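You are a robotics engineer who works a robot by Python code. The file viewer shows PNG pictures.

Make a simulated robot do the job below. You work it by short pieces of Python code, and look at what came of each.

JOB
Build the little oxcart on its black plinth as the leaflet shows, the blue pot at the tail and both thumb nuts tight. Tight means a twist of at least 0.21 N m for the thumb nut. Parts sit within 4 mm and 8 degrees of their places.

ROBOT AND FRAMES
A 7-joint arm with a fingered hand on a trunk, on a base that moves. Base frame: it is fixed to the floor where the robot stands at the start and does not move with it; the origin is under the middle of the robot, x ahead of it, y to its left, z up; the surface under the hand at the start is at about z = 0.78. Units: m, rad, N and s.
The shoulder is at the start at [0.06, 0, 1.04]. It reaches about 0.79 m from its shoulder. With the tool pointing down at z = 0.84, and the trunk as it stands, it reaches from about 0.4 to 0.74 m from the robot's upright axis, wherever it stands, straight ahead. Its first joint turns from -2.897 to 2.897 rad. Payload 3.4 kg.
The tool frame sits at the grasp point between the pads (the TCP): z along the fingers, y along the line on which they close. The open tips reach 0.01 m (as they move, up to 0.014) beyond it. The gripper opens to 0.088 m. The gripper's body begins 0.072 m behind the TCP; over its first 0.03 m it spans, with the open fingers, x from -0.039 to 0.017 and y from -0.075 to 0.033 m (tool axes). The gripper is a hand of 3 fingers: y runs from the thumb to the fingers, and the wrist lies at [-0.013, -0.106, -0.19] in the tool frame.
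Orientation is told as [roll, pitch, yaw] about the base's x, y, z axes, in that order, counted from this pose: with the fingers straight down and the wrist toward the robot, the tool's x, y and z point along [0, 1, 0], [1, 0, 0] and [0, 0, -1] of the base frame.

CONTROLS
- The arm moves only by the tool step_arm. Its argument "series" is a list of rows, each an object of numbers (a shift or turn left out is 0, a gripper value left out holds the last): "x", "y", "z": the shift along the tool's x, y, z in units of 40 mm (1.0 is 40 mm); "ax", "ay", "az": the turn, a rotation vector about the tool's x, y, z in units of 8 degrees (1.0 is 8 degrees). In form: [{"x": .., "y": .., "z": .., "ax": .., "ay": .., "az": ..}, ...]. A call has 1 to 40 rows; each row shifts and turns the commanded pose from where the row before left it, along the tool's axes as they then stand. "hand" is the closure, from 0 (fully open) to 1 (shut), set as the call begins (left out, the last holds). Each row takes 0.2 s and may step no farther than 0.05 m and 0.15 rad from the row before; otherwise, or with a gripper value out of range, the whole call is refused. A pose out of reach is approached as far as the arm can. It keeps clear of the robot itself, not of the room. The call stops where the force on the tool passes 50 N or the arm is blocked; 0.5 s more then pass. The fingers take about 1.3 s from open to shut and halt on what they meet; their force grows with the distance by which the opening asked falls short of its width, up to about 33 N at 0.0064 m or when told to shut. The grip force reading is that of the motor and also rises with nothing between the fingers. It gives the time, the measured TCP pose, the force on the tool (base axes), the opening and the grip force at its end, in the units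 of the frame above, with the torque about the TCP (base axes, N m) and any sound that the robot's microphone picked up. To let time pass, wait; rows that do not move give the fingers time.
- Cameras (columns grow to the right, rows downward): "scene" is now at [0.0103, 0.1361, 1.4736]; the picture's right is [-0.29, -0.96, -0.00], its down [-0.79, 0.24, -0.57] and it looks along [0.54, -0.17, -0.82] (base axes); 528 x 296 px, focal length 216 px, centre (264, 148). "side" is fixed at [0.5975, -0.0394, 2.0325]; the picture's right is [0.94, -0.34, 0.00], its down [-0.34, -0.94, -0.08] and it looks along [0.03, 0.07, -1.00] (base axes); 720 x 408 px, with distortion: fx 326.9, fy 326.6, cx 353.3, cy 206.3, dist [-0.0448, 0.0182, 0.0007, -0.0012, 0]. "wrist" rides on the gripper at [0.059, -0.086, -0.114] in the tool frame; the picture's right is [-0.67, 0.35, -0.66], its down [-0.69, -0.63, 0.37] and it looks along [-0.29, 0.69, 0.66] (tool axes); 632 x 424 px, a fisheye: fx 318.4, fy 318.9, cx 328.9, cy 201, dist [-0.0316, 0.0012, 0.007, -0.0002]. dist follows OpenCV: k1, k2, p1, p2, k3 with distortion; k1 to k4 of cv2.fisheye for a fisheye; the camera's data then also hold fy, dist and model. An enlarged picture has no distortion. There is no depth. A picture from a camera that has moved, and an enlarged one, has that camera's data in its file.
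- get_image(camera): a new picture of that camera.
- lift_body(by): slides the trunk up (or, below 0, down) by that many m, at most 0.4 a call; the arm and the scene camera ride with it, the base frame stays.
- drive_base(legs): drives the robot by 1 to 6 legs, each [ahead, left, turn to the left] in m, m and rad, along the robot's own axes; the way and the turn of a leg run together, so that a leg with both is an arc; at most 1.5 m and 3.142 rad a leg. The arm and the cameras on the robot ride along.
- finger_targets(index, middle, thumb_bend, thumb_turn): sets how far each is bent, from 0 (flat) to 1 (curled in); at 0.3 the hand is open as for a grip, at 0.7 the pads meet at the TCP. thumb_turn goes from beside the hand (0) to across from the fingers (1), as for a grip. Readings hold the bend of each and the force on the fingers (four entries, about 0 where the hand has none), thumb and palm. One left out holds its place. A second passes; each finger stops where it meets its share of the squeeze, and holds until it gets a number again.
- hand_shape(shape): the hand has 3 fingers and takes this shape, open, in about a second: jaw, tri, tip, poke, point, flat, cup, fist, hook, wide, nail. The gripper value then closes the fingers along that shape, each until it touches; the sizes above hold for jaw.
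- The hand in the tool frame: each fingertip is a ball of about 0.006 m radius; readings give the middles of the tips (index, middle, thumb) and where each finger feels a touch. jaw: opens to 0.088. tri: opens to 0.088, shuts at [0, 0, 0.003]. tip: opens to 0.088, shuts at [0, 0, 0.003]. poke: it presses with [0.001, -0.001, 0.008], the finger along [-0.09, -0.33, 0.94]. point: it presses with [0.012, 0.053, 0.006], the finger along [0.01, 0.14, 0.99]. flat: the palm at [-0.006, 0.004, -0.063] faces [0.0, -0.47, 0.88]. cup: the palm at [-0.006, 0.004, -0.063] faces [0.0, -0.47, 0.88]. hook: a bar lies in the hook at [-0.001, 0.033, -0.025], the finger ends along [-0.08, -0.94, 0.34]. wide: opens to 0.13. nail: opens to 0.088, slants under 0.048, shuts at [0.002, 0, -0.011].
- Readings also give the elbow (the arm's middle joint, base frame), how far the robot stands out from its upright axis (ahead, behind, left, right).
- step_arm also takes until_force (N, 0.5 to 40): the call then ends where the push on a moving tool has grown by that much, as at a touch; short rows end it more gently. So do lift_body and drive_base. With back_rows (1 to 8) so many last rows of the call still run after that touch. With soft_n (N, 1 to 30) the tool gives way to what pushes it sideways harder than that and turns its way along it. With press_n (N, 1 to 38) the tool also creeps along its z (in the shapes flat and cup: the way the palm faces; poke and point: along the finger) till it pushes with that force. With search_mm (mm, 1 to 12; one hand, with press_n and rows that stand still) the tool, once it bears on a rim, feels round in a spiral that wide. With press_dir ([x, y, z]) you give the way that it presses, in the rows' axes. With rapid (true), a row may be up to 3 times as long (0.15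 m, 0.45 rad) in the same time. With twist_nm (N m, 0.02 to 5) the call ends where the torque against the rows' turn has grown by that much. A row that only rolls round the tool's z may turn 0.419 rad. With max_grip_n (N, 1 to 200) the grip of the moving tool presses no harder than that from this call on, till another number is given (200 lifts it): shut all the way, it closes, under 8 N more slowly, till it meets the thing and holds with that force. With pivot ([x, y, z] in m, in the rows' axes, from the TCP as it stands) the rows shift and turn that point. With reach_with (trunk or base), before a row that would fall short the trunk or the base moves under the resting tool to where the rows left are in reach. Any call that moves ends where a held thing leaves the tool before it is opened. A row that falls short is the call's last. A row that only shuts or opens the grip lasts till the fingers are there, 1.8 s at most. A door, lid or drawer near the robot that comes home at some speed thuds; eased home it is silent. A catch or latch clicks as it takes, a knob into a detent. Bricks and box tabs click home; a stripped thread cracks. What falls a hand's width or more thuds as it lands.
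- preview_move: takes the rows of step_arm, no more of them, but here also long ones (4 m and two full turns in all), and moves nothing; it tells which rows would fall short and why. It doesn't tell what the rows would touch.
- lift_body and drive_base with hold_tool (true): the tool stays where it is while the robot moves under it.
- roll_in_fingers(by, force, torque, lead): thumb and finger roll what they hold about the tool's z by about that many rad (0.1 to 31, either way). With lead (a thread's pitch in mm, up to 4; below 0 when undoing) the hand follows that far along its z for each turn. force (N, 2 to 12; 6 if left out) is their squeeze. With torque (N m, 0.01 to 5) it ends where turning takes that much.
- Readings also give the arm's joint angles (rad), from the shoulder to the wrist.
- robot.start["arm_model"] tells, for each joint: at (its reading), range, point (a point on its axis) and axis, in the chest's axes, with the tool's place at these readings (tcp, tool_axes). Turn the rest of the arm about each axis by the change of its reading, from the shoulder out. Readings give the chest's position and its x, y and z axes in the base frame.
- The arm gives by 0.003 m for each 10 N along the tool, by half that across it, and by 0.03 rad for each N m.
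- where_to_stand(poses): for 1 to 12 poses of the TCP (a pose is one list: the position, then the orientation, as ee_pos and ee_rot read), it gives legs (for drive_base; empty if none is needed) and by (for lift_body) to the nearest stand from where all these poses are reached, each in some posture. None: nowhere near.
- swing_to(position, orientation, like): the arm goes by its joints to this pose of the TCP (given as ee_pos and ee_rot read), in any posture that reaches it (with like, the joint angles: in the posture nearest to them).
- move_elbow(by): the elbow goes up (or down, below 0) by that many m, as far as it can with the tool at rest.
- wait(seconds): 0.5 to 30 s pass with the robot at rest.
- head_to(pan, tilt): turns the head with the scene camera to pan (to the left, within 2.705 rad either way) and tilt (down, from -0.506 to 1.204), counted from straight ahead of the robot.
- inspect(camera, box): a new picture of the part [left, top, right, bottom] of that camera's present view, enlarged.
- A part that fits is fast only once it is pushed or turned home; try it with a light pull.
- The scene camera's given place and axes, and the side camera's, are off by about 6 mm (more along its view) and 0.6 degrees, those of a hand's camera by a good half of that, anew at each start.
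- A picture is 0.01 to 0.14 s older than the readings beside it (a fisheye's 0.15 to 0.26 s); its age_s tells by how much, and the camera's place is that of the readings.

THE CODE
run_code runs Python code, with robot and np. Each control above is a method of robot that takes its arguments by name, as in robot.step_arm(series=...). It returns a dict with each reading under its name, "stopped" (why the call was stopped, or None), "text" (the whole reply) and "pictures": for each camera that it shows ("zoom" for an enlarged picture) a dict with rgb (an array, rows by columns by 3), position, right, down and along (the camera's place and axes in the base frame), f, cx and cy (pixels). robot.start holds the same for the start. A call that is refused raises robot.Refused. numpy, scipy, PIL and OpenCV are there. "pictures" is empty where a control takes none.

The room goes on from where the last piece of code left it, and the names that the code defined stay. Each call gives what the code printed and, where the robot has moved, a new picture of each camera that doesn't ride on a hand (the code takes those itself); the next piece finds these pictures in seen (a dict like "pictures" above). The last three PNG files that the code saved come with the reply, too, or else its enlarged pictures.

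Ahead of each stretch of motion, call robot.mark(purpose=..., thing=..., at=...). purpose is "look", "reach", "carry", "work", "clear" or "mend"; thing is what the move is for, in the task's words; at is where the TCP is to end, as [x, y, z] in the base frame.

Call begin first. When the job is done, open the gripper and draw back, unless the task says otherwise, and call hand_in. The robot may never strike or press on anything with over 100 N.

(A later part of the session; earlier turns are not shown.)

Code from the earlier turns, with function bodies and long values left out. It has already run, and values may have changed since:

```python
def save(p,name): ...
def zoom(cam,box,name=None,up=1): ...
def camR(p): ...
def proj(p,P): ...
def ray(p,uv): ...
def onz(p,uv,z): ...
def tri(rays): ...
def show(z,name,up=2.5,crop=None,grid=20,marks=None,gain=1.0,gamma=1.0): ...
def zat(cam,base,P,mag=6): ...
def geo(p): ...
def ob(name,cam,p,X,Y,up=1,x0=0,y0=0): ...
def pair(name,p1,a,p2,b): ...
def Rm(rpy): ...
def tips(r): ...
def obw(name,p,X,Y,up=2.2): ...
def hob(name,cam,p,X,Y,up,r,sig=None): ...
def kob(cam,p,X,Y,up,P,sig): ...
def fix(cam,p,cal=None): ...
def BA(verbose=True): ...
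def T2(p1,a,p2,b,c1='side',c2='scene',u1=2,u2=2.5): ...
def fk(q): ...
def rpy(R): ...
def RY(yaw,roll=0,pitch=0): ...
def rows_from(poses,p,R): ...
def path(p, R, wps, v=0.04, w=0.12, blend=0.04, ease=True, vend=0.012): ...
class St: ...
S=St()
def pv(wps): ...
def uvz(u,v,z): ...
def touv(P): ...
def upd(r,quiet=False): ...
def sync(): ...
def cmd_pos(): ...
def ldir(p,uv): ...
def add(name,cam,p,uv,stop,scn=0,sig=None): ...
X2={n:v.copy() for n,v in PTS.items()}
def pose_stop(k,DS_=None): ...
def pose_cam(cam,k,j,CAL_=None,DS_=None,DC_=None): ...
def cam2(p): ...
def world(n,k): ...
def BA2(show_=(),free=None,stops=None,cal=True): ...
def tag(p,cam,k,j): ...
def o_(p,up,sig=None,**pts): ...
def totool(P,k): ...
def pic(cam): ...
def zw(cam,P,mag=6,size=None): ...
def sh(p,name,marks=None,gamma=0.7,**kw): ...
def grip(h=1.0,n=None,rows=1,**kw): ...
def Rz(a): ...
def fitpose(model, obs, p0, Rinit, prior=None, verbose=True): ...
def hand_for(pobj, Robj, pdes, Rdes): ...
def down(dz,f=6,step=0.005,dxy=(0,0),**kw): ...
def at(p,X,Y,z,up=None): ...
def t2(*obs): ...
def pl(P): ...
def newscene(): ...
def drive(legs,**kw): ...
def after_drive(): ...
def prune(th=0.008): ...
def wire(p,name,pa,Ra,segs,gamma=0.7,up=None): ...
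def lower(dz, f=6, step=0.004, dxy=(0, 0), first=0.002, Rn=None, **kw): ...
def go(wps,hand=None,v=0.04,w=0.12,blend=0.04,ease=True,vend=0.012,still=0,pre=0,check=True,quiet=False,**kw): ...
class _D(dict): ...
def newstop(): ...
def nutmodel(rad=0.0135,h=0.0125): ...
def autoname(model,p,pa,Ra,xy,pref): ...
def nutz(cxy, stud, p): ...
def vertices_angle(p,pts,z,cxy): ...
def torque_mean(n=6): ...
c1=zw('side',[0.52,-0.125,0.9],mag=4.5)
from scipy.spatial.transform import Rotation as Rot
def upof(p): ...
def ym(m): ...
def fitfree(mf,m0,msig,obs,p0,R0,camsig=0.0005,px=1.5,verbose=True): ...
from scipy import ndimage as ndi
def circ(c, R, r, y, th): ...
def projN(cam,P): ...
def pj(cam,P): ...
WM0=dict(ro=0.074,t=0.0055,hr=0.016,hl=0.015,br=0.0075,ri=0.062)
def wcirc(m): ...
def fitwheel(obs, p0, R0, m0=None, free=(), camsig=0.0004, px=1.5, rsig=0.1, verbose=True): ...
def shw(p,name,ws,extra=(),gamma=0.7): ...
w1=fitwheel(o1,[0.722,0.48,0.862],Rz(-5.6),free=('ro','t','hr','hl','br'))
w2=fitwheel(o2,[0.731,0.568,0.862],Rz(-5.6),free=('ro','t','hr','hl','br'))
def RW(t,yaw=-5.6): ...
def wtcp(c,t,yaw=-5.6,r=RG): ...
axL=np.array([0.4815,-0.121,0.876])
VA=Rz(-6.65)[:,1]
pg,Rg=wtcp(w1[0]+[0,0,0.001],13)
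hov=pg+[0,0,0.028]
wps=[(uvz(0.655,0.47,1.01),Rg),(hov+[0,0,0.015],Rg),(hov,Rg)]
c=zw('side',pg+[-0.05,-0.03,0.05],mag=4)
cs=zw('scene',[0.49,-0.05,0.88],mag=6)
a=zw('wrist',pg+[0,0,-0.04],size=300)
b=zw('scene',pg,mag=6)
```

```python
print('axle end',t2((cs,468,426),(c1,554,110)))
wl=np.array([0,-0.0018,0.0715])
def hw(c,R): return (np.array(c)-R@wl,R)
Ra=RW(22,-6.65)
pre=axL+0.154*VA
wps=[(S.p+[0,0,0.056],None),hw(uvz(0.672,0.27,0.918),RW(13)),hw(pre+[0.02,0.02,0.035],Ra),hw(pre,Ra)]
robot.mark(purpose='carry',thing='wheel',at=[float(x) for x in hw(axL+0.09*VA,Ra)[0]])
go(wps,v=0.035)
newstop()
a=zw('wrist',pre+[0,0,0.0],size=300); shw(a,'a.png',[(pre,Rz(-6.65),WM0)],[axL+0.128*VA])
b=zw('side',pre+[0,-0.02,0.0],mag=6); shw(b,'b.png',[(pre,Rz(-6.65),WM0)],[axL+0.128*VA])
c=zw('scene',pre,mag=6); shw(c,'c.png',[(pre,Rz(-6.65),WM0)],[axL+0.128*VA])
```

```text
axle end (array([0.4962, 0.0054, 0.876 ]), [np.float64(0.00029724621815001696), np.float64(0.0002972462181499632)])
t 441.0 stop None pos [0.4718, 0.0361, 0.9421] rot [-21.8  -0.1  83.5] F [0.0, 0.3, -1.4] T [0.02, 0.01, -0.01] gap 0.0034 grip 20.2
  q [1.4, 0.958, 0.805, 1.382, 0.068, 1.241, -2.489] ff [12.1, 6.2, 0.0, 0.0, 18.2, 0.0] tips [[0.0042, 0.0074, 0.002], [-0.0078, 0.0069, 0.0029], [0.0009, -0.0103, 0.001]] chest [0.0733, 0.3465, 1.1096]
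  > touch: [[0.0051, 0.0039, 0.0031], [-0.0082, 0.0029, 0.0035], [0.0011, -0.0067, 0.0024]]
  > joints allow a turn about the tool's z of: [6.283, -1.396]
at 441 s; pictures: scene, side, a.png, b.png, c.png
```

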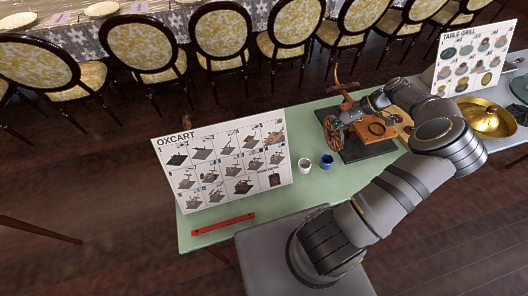

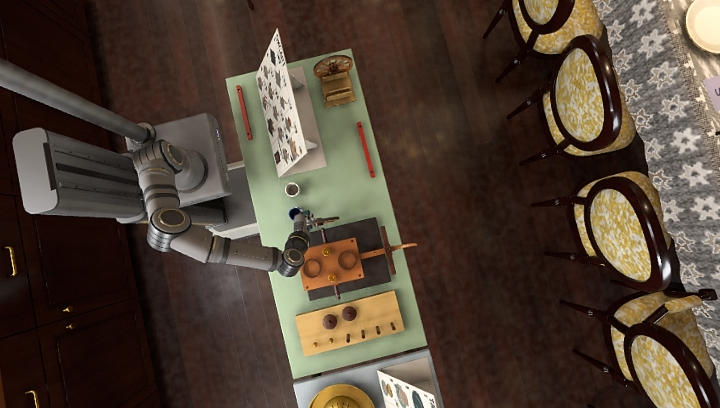

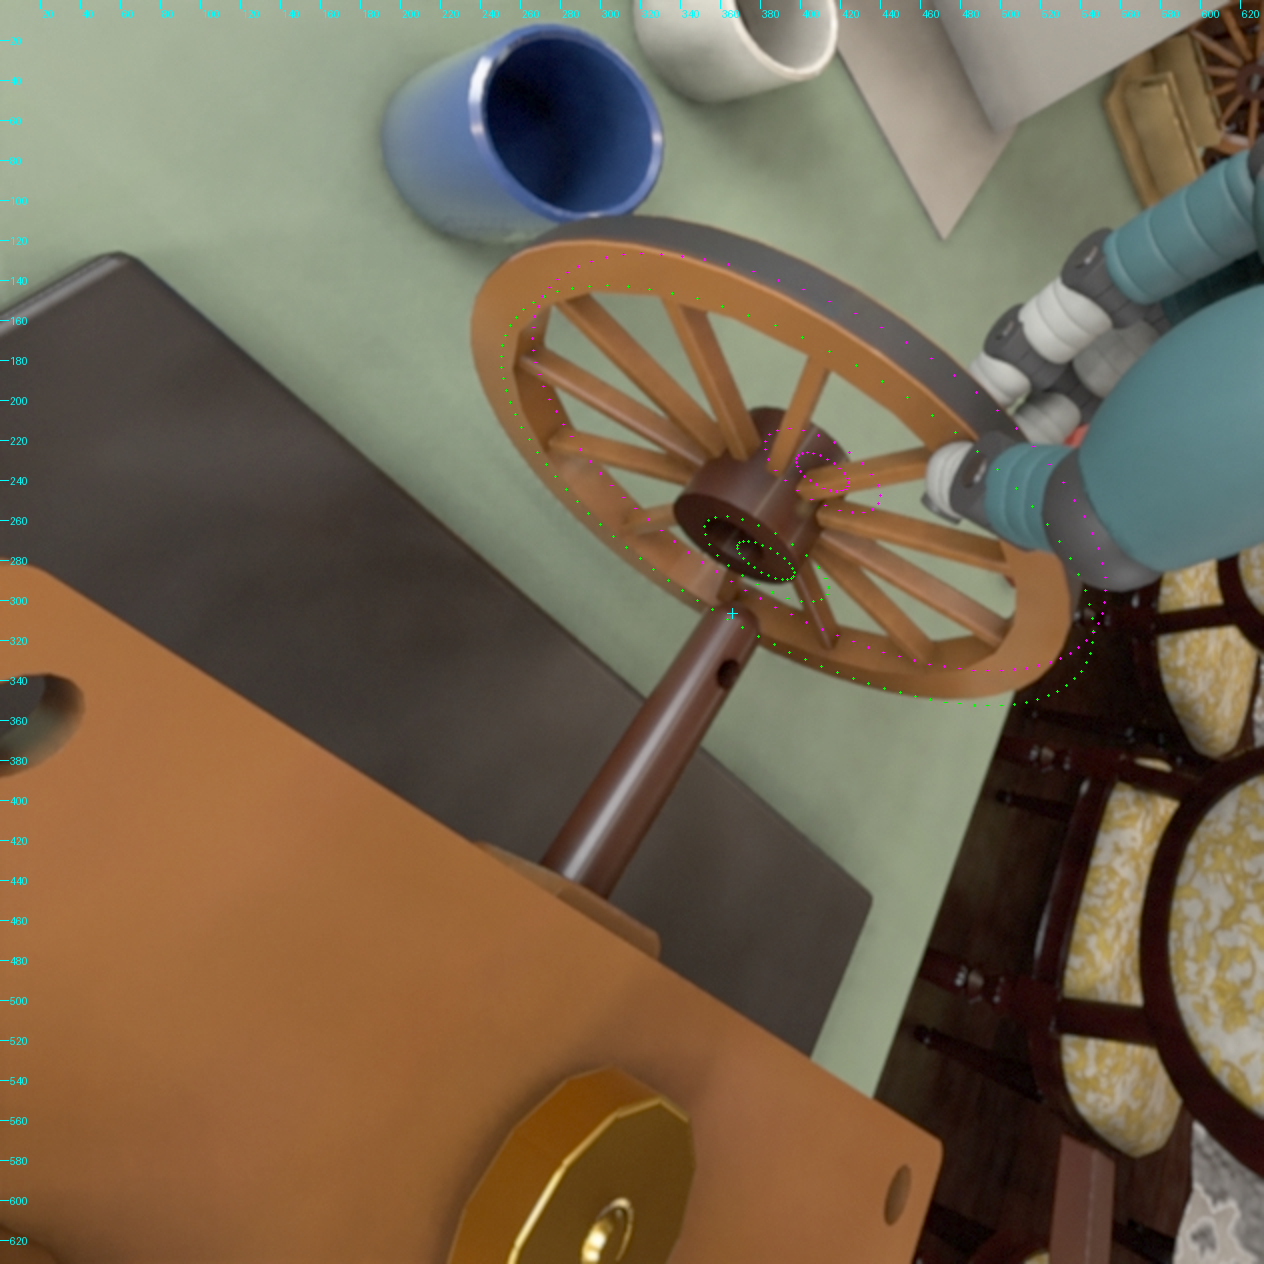

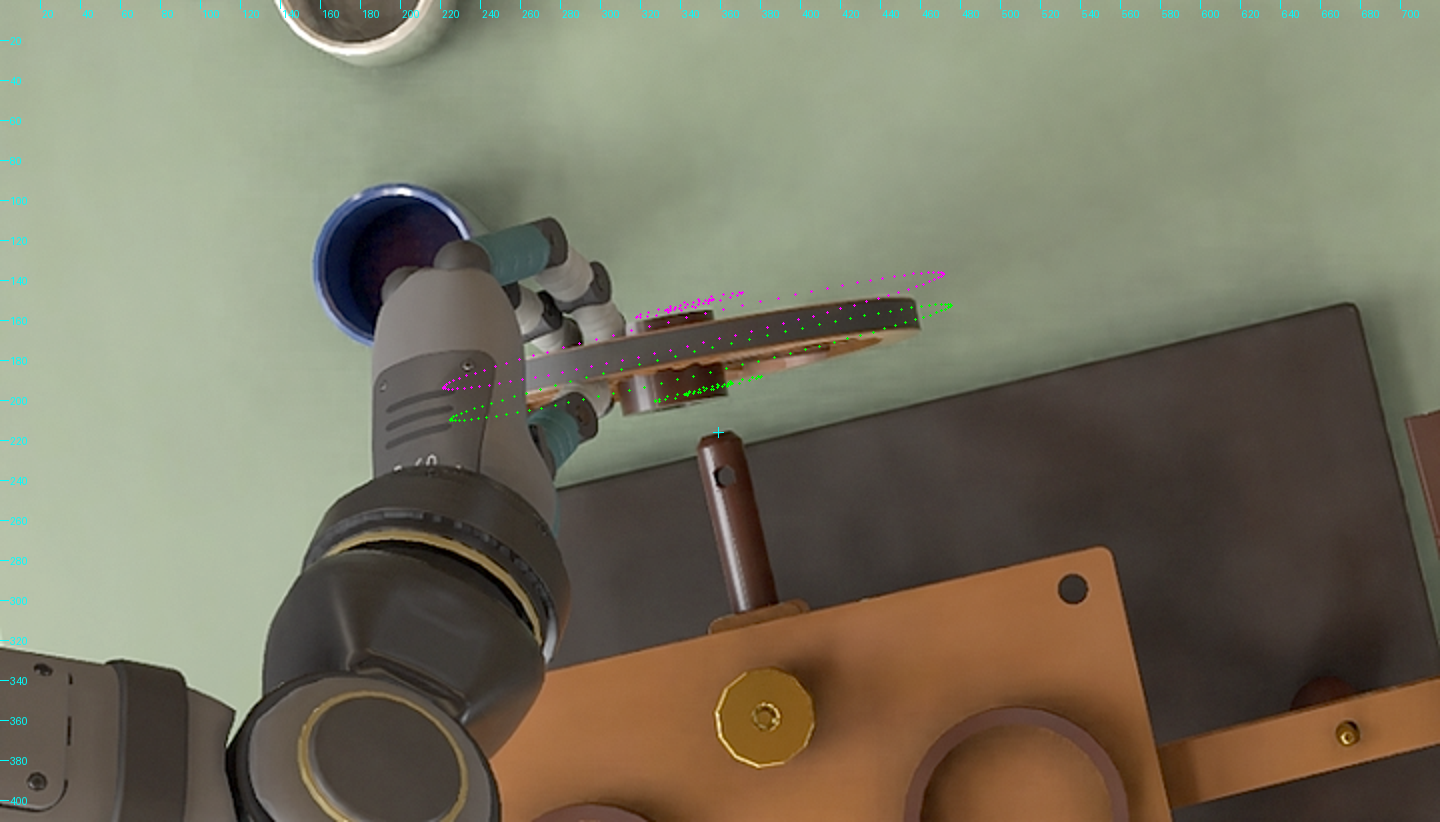

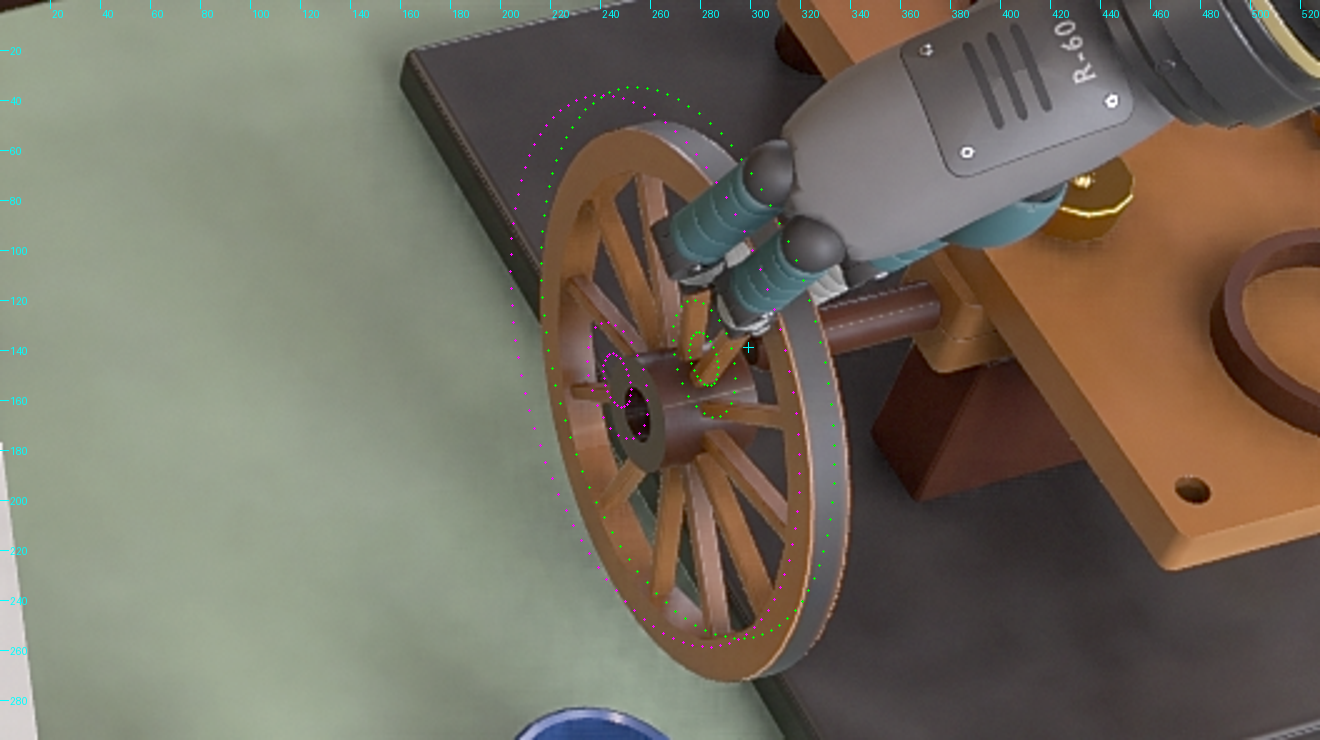

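```python
ow=[(a,'rm',[(472,330),(490,276),(540,246),(600,240),(700,268),(800,321),(900,396),(1068,620),(1050,668),(1000,694),(940,698),(860,682),(680,581),(600,518),(520,431),(485,378)]),
(a,'rp',[(600,215),(660,216),(760,252),(860,307),(940,367)]),(a,'hm',[(675,508),(700,492),(750,514),(798,565),(780,584),(720,560)]),(a,'hp',[(765,407),(800,414),(840,442)]),
(b,'rp',[(915,299),(860,297),(780,308),(700,324),(600,346)]),(b,'rm',[(919,327),(860,330),(780,341),(700,356),(600,379)]),(b,'hm',[(624,414),(675,406),(727,395)]),(b,'hp',[(670,314)]),
(c,'cp',[(637,414)]),(c,'rp',[(640,128),(580,152),(550,215),(542,300),(552,410),(590,540),(650,635),(730,681),(790,655),(812,580),(813,480),(800,400)]),
(c,'rm',[(665,121),(720,143),(842,410),(850,500),(838,610)]),(c,'hp',[(625,357),(655,472),(606,400),(664,430)])]
wf=fitwheel(ow,pre+[-0.009,-0.003,-0.003],Rz(-9))
print('rel axle (u,v,z)',np.round(Rz(-6.65).T@(wf[0]-axL)*1e3,1),'tool',S.R.T@(wf[0]-S.p))
robot.wait(seconds=1.5); newstop()
a2=zw('wrist',pre+[0,0,0.0],size=300); shw(a2,'a.png',[wf],[axL+0.128*VA])
b2=zw('side',pre+[0,-0.02,0.0],mag=6); shw(b2,'b.png',[wf],[axL+0.128*VA])
c2_=zw('scene',pre,mag=6); shw(c2_,'c.png',[wf],[axL+0.128*VA])
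```

```text
centre [0.4896 0.0317 0.8737] sd [0.9  0.34 0.56] axis yaw -8.37 tilt(+v end up) 0.22 sd(tilt,yaw) [0.19 0.13]
{} shift [ 0.82  0.31  0.34  0.01 -0.11  0.   -1.   -0.15 -0.35] res [  0.7   0.    2.6   5.5   0.1  -7.  -13.6   1.2   1.   -0.3   0.4   0.3 -10.5  -9.9  -7.2  -1.4   0.9   1.8  -6.2  -9.5 -10.4  -1.5  -0.3  -1.6   0.1   0.4
  -1.2  -1.1   1.5   2.5   3.3   0.2   1.7   0.2  -1.9  -0.7   1.3   3.6   3.4   0.4   1.7   2.1   2.4  -1.3   1.6   0.1  -0.5   1.4   2.6   5.9   6.6   5.3
   6.5   2.7  -9.8  -2.9   2.9   6.7   0.5  -0.5   4.    2.2  -4.6   1.7  -0.7  -3.3   3.4]
rel axle (u,v,z) [ -9.6 152.6  -2.3] tool [ 0.0098 -0.0032  0.07  ]
at 443 s; pictures: scene, side, a.png, b.png, c.png
```

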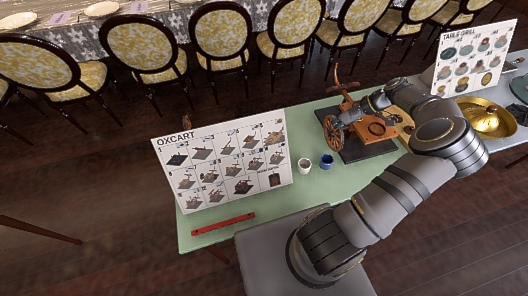

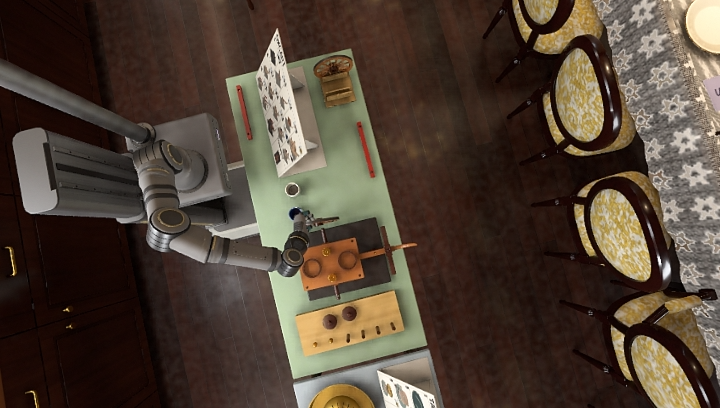

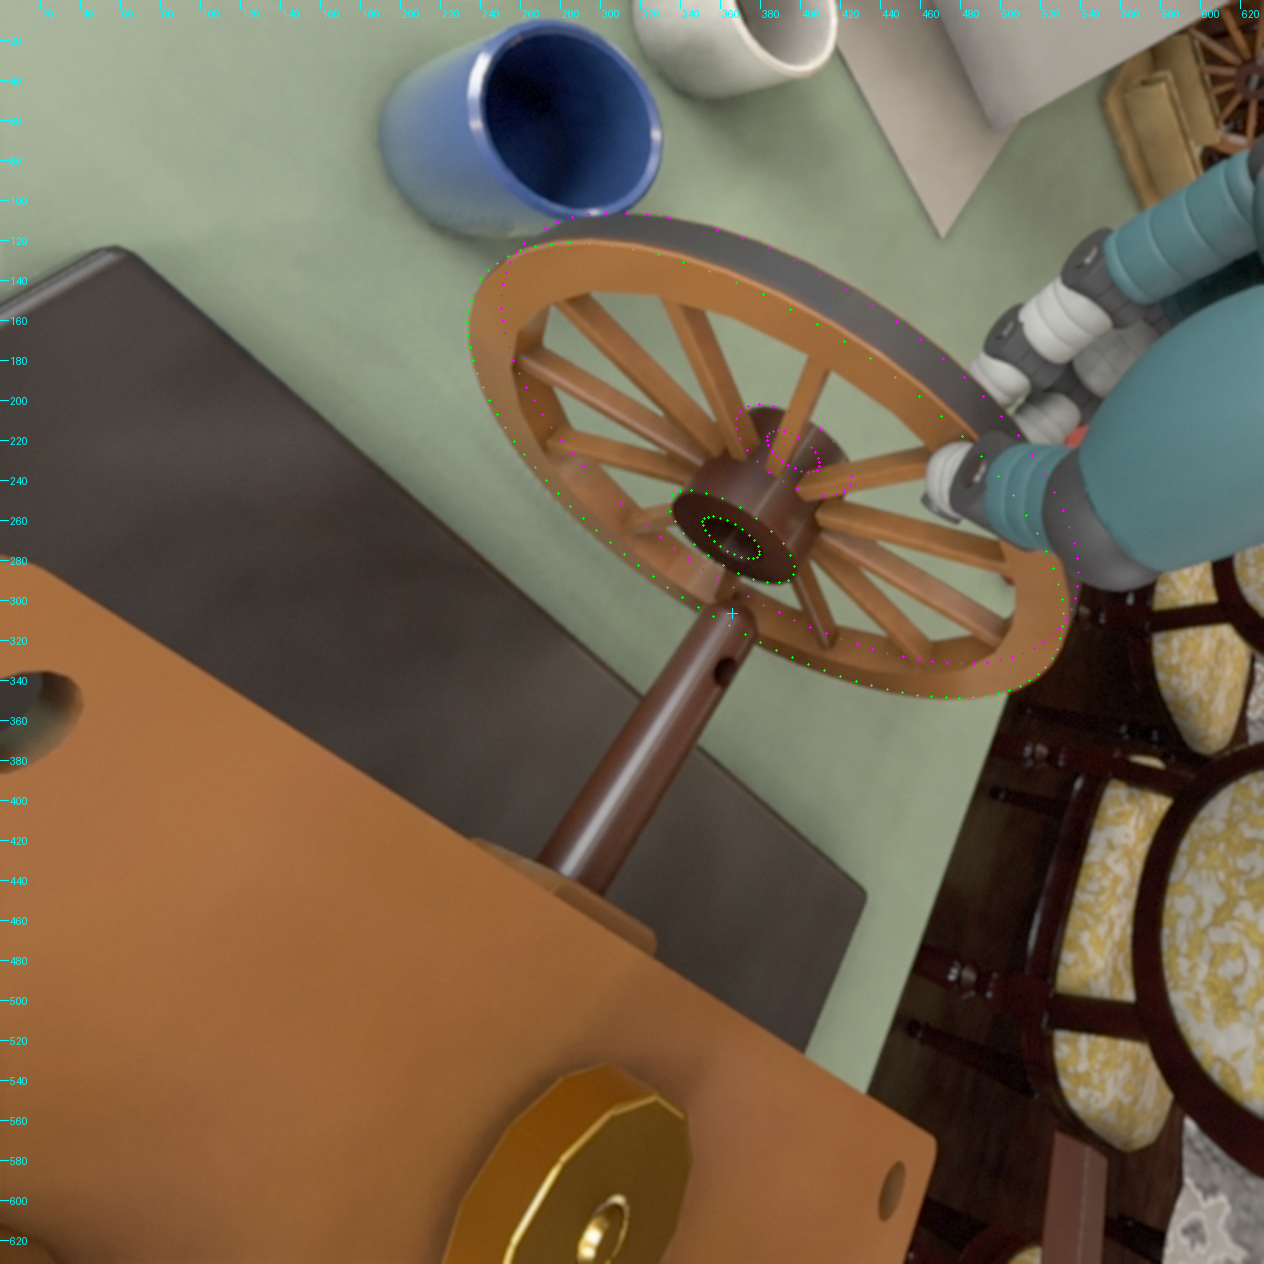

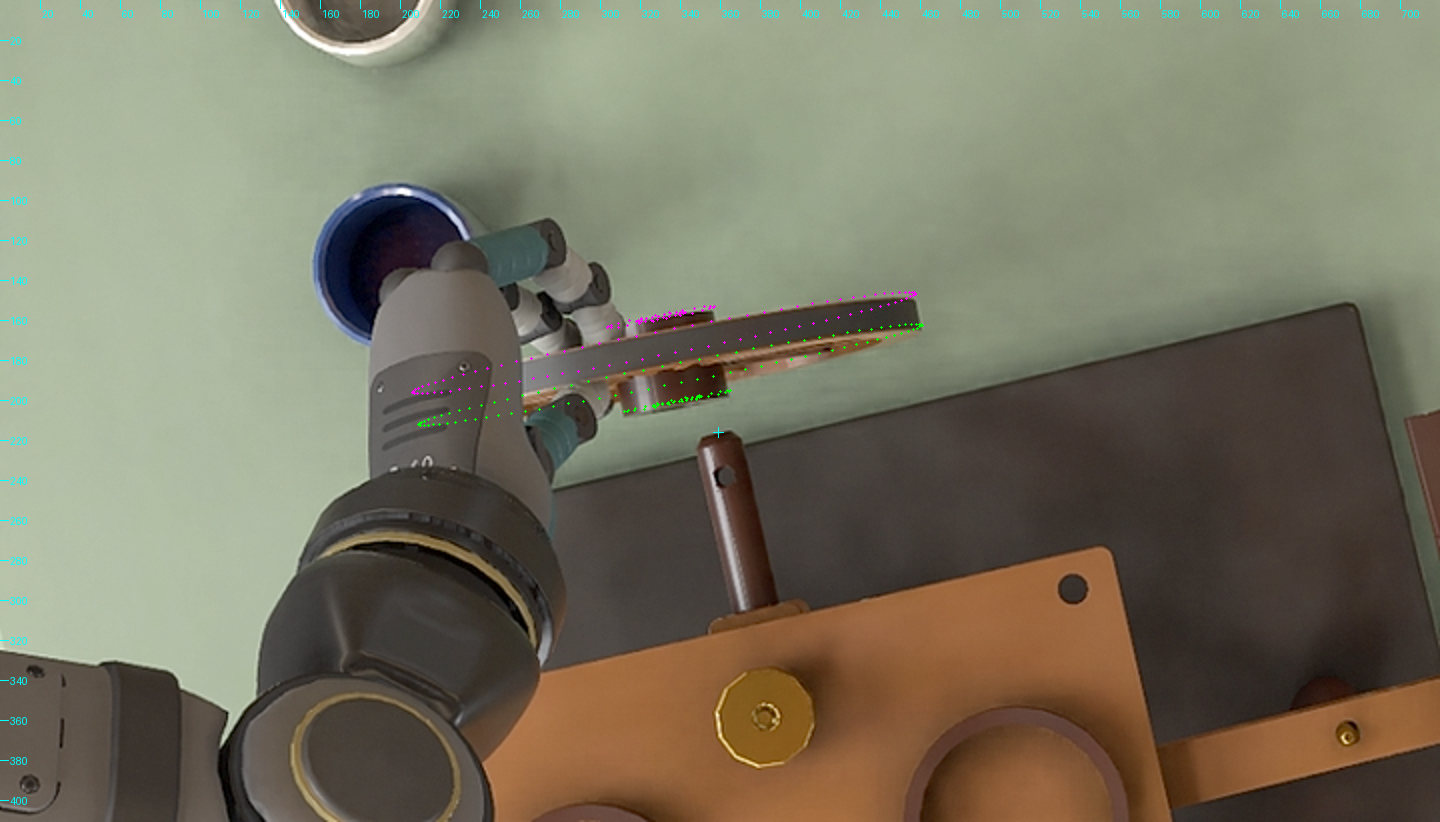

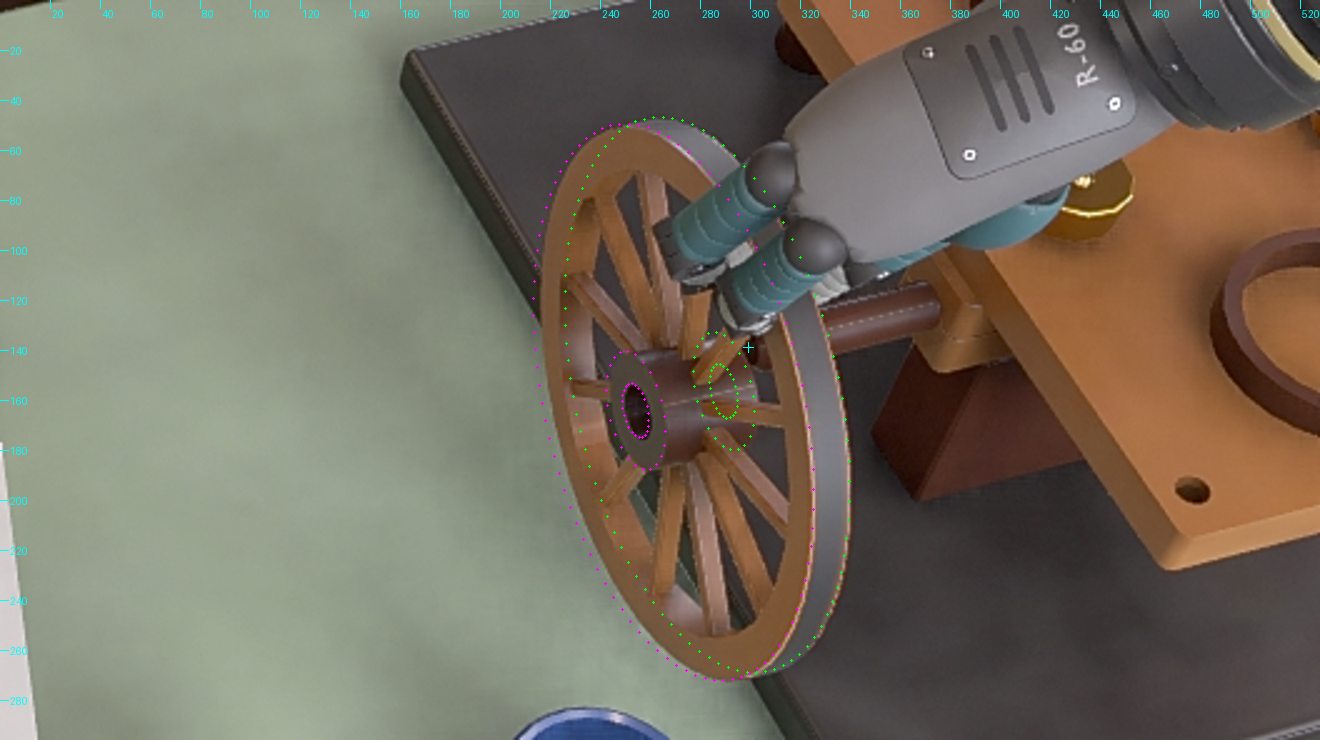

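```python
for tl in (-4,-2,2):
    R0=Rz(-9)@Rot.from_euler('x',tl,degrees=True).as_matrix()
    w_=fitwheel(ow,pre+[-0.009,-0.002,-0.003],R0,camsig=0.0007)
    print('rel axle (u,v,z)',np.round(Rz(-6.65).T@(w_[0]-axL)*1e3,1))
    if tl==-2: wf=w_
shw(a,'a.png',[wf],[axL+0.128*VA]);shw(b,'b.png',[wf],[axL+0.128*VA]);shw(c,'c.png',[wf],[axL+0.128*VA])
```

```text
centre [0.4897 0.0316 0.8735] sd [0.69 0.42 0.86] axis yaw -8.37 tilt(+v end up) 0.20 sd(tilt,yaw) [0.2  0.14]
{} shift [ 0.82  0.44  0.54 -0.01 -0.03  0.03 -0.82 -0.4  -0.6 ] res [  0.9   0.3   2.8   5.6   0.1  -7.1 -13.7   1.1   1.   -0.2   0.5   0.4 -10.5  -9.9  -7.2  -1.3   1.1   1.9  -6.2  -9.6 -10.5  -1.3  -0.3  -1.6  -0.    0.4
  -1.2  -1.    1.4   2.4   3.2   0.3   1.8   0.2  -1.9  -0.9   1.3   3.6   3.4   0.5   1.7   2.    2.3  -1.2   2.    0.2  -0.7   1.1   2.3   5.6   6.3   5.
   6.2   2.5  -9.8  -2.8   3.    6.8   0.3  -0.7   4.    2.3  -4.6   1.6  -0.6  -3.5   3.6]
rel axle (u,v,z) [ -9.6 152.5  -2.5]
centre [0.4897 0.0316 0.8735] sd [0.85 0.53 0.86] axis yaw -8.37 tilt(+v end up) 0.20 sd(tilt,yaw) [0.2  0.14]
{} shift [ 0.82  0.44  0.54 -0.01 -0.03  0.03 -0.82 -0.4  -0.6 ] res [  0.9   0.3   2.8   5.6   0.1  -7.1 -13.7   1.1   1.   -0.2   0.5   0.4 -10.5  -9.9  -7.2  -1.3   1.1   1.9  -6.2  -9.6 -10.5  -1.3  -0.3  -1.6  -0.    0.4
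  -1.2  -1.    1.4   2.4   3.2   0.3   1.8   0.2  -1.9  -0.9   1.3   3.6   3.4   0.5   1.7   2.    2.3  -1.2   2.    0.2  -0.7   1.1   2.3   5.6   6.3   5.
   6.2   2.5  -9.8  -2.8   3.    6.8   0.3  -0.7   4.    2.3  -4.6   1.6  -0.6  -3.5   3.6]
rel axle (u,v,z) [ -9.6 152.5  -2.5]
centre [0.4896 0.0316 0.8735] sd [0.85 0.53 0.86] axis yaw -8.37 tilt(+v end up) 0.20 sd(tilt,yaw) [0.2  0.14]
{} shift [ 0.83  0.44  0.53 -0.01 -0.03  0.03 -0.81 -0.4  -0.6 ] res [  0.9   0.3   2.8   5.6   0.   -7.1 -13.7   1.1   1.   -0.2   0.5   0.4 -10.5  -9.9  -7.2  -1.3   1.1   1.9  -6.2  -9.6 -10.5  -1.3  -0.3  -1.6  -0.    0.4
  -1.2  -1.    1.4   2.4   3.2   0.3   1.8   0.2  -1.9  -0.9   1.3   3.6   3.4   0.5   1.7   2.    2.3  -1.2   2.    0.2  -0.7   1.1   2.3   5.6   6.3   5.
   6.2   2.5  -9.7  -2.8   3.    6.8   0.3  -0.7   4.    2.3  -4.6   1.6  -0.6  -3.5   3.6]
rel axle (u,v,z) [ -9.6 152.5  -2.5]
at 443 s; pictures: a.png, b.png, c.png
```

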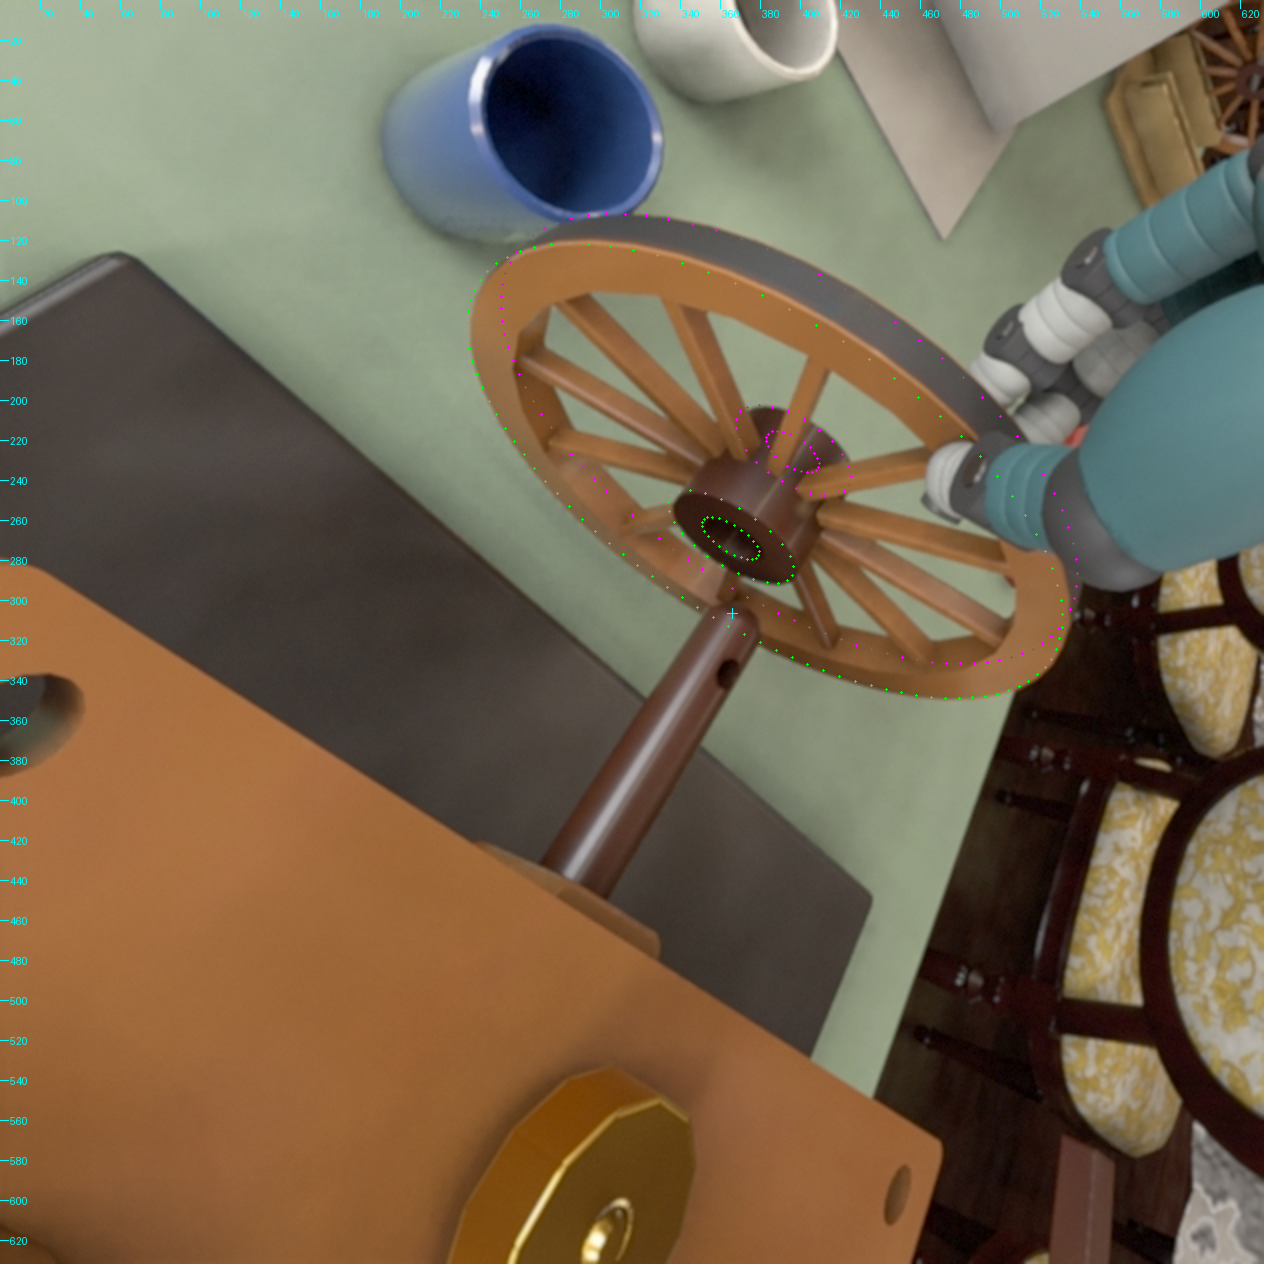

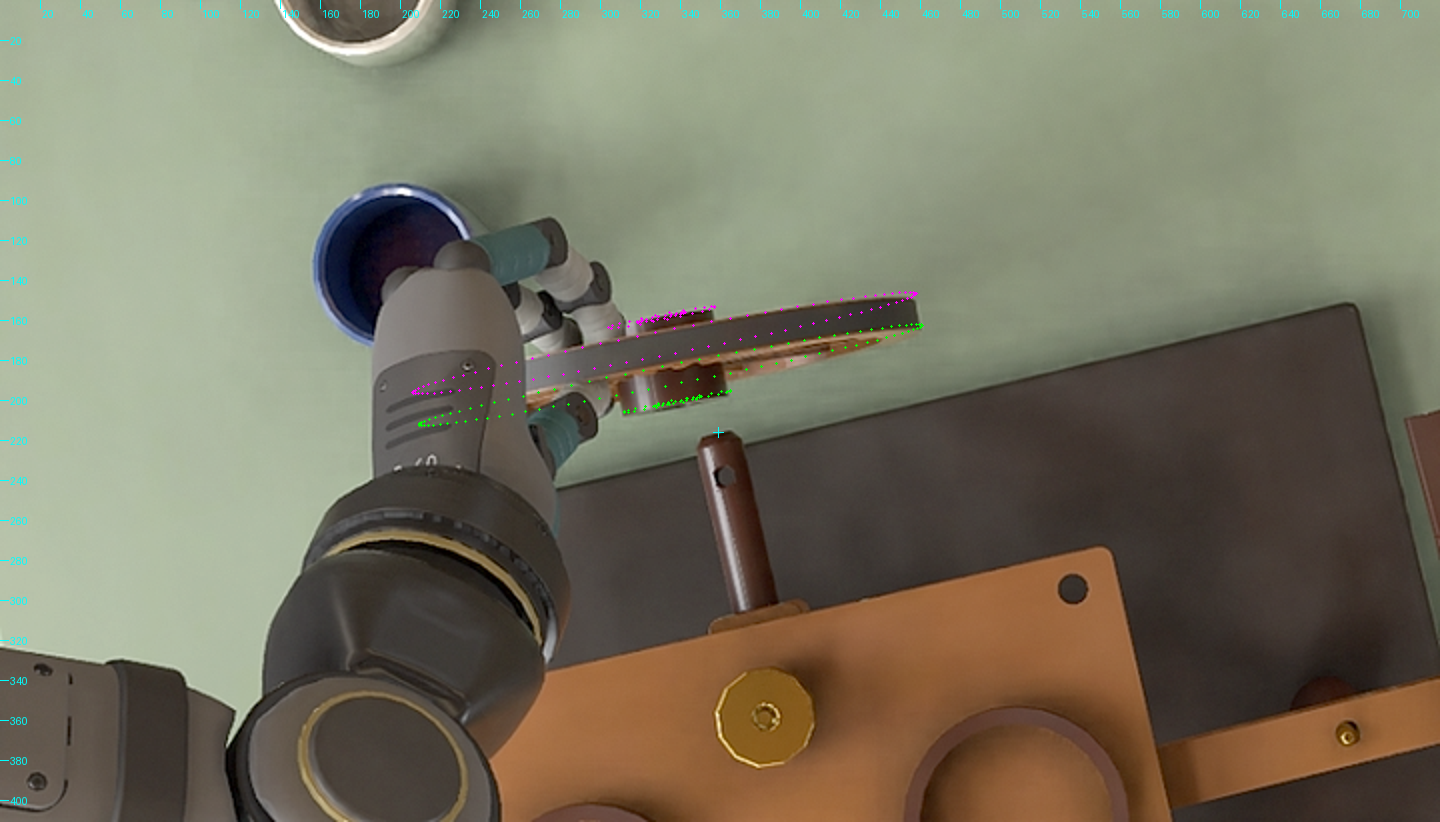

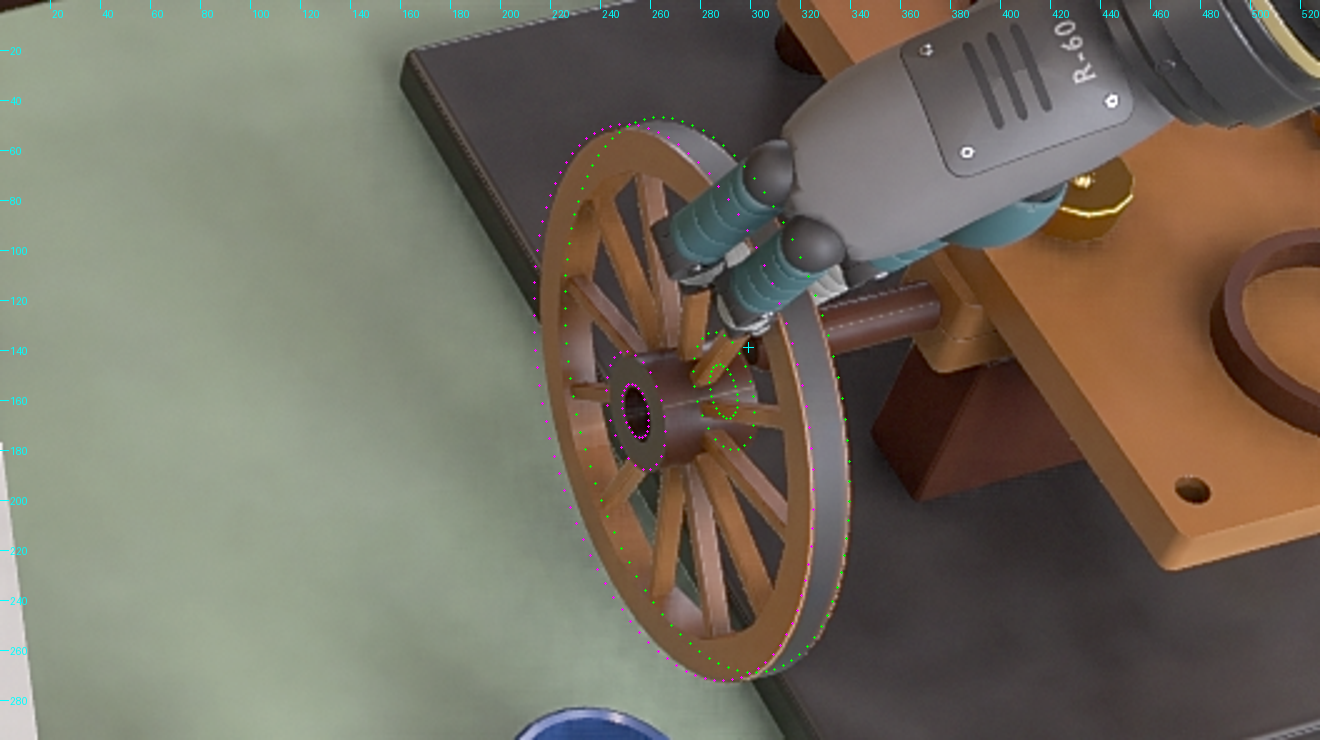

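```python
def snap(p,w,names,rng=7,excl=None,step=6,thr=6):
    # edge points near the projected circles; names: {circle:[(th0,th1),...]} degrees, 0 = top, + toward +u
    c,R,m=w; cam=cam2(p); up=upof(p); img=ndi.gaussian_filter(p['rgb'].astype(float)**0.8*3.03,(0.8,0.8,0)); out=[]
    for n,rs in names.items():
        r,y=wcirc(m)[n]; pts=[]
        for t0,t1 in rs:
            for th in np.radians(np.arange(t0,t1+.1,step if r>0.03 else 20)):
                q=pj(cam,circ(c,R,r,y,[th-0.01,th,th+0.01])); tv=q[2]-q[0]; tv/=np.linalg.norm(tv); nv=np.array([tv[1],-tv[0]])
                s=np.arange(-rng,rng+.01,0.25)/up*1.0
                prof=0
                for k in(-1,0,1):
                    xy=q[1]+k*tv+s[:,None]*nv
                    prof=prof+np.stack([ndi.map_coordinates(img[...,ch],[xy[:,1]-0.5,xy[:,0]-0.5],order=1,mode='nearest') for ch in range(3)],1)/3
                g=np.linalg.norm(np.gradient(prof,s,axis=0),axis=1); j=np.argmax(g)
                if 0<j<len(s)-1 and g[j]>thr: pts.append((q[1]+s[j]*nv)*up)
        if pts: out.append((p,n,pts))
    return out
wA=fitwheel([o for o in ow if o[0] is a],wf[0],wf[1],camsig=0.00001)
wC=fitwheel([o for o in ow if o[0] is not b],wf[0],wf[1],camsig=0.0007)
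for w_ in (wA,wC): print('rel axle (u,v,z)',np.round(Rz(-6.65).T@(w_[0]-axL)*1e3,1))
sa=snap(a,wC,dict(rm=[(-170,-30),(60,170)],rp=[(-75,-25)],hm=[(-120,120)]))+snap(c,wC,dict(rp=[(45,300)],rm=[(-100,-50),(30,60)],bp=[(0,340)]))
wD=fitwheel(sa,wC[0],wC[1],camsig=0.0007,free=('ro','t'))
print('rel axle (u,v,z)',np.round(Rz(-6.65).T@(wD[0]-axL)*1e3,1))
shw(a,'a.png',[wD],[axL+0.128*VA,X2['dhL'],X2['dFL'],X2['dNL']]);shw(b,'b.png',[wD],[axL+0.128*VA]);shw(c,'c.png',[wD],[X2['dNL']])
```

```text
centre [0.4894 0.0317 0.8751] sd [0.46 0.29 0.68] axis yaw -7.81 tilt(+v end up) 1.94 sd(tilt,yaw) [0.2  0.27]
{} shift [ 0.  0. -0.] res [ 2.5 -3.1  0.8  6.8  5.3  0.9 -4.4  2.3 -2.5 -2.5  1.3  4.5 -1.9 -1.   0.2  3.7 -0.6  2.8 -2.  -3.2 -3.5 -1.4 -0.2  0.5  1.7  0.9  0.7 -2.6  0.7  2. ]
centre [0.4896 0.0316 0.8733] sd [0.9  0.71 1.02] axis yaw -8.41 tilt(+v end up) 0.71 sd(tilt,yaw) [0.26 0.17]
{} shift [ 0.69  0.4   0.72 -0.69 -0.4  -0.72] res [  2.1  -0.3   1.9   5.3   0.9  -5.2 -11.1   2.4   0.6  -1.2  -0.    0.7  -8.5  -7.5  -4.7   0.7   0.4   1.8  -5.3  -7.9  -8.3  -1.6  -0.6  -1.1   1.    0.6
  -0.8  -1.4   1.4   2.6   1.1   0.4  -0.5   0.6   2.7   6.8   8.4   7.7   8.6   2.9 -10.4  -2.9   3.7   8.    0.1   0.2   5.    2.7  -5.    1.5  -0.8  -2.8
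   3.3]
rel axle (u,v,z) [ -9.8 152.6  -0.9]
rel axle (u,v,z) [ -9.6 152.5  -2.7]
centre [0.4891 0.0315 0.874 ] sd [1.07 0.57 0.86] axis yaw -8.67 tilt(+v end up) -0.79 sd(tilt,yaw) [0.11 0.08]
{'ro': np.float64(75.15), 't': np.float64(4.64)} shift [ 0.86 -0.07  0.29 -0.86  0.07 -0.29] res [-0.1  0.1 -0.  -0.6 -0.6 -1.1 -0.1 -1.3 -1.5 -1.2  0.  -2.1  1.4  2.   3.   2.1  2.9 -2.2 -2.2  0.1  0.2  1.2 -0.2  0.3  0.3  0.3 -0.3 -0.3  0.2 -0.   0.6
  0.3  0.4  0.6  0.1  0.  -0.3  0.1  0.6  0.4 -0.3 -1.4 -1.4 -1.3 -1.3 -0.9 -0.9 -1.4 -0.6 -0.7 -1.  -1.3  1.9  1.2  0.4  0.1  0.   0.1  0.1 -0.4 -0.1  0.1
 -0.4  1.2  0.9  1.2  1.7  1.7  1.7  0.3 -1.2 -1.2 -1.  -1.1 -1.7  3.8  3.9  4.5 -0.3 -1.4 -0.9 -0.8 -0.8 -0.9 -0.8 -0.2 -0.5 -0.3  0.6  0.3  0.2 -0.2 -2.4
  0.4  0.1 -0.2  0.1 -0.4 -0.8 -1.4 -0.5 -1.  -0.6 -0.4 -0.2 -1.4  0.2  1.4  0.4  0.9  0.7]
rel axle (u,v,z) [-10.1 152.4  -2. ]
at 443 s; pictures: a.png, b.png, c.png
```

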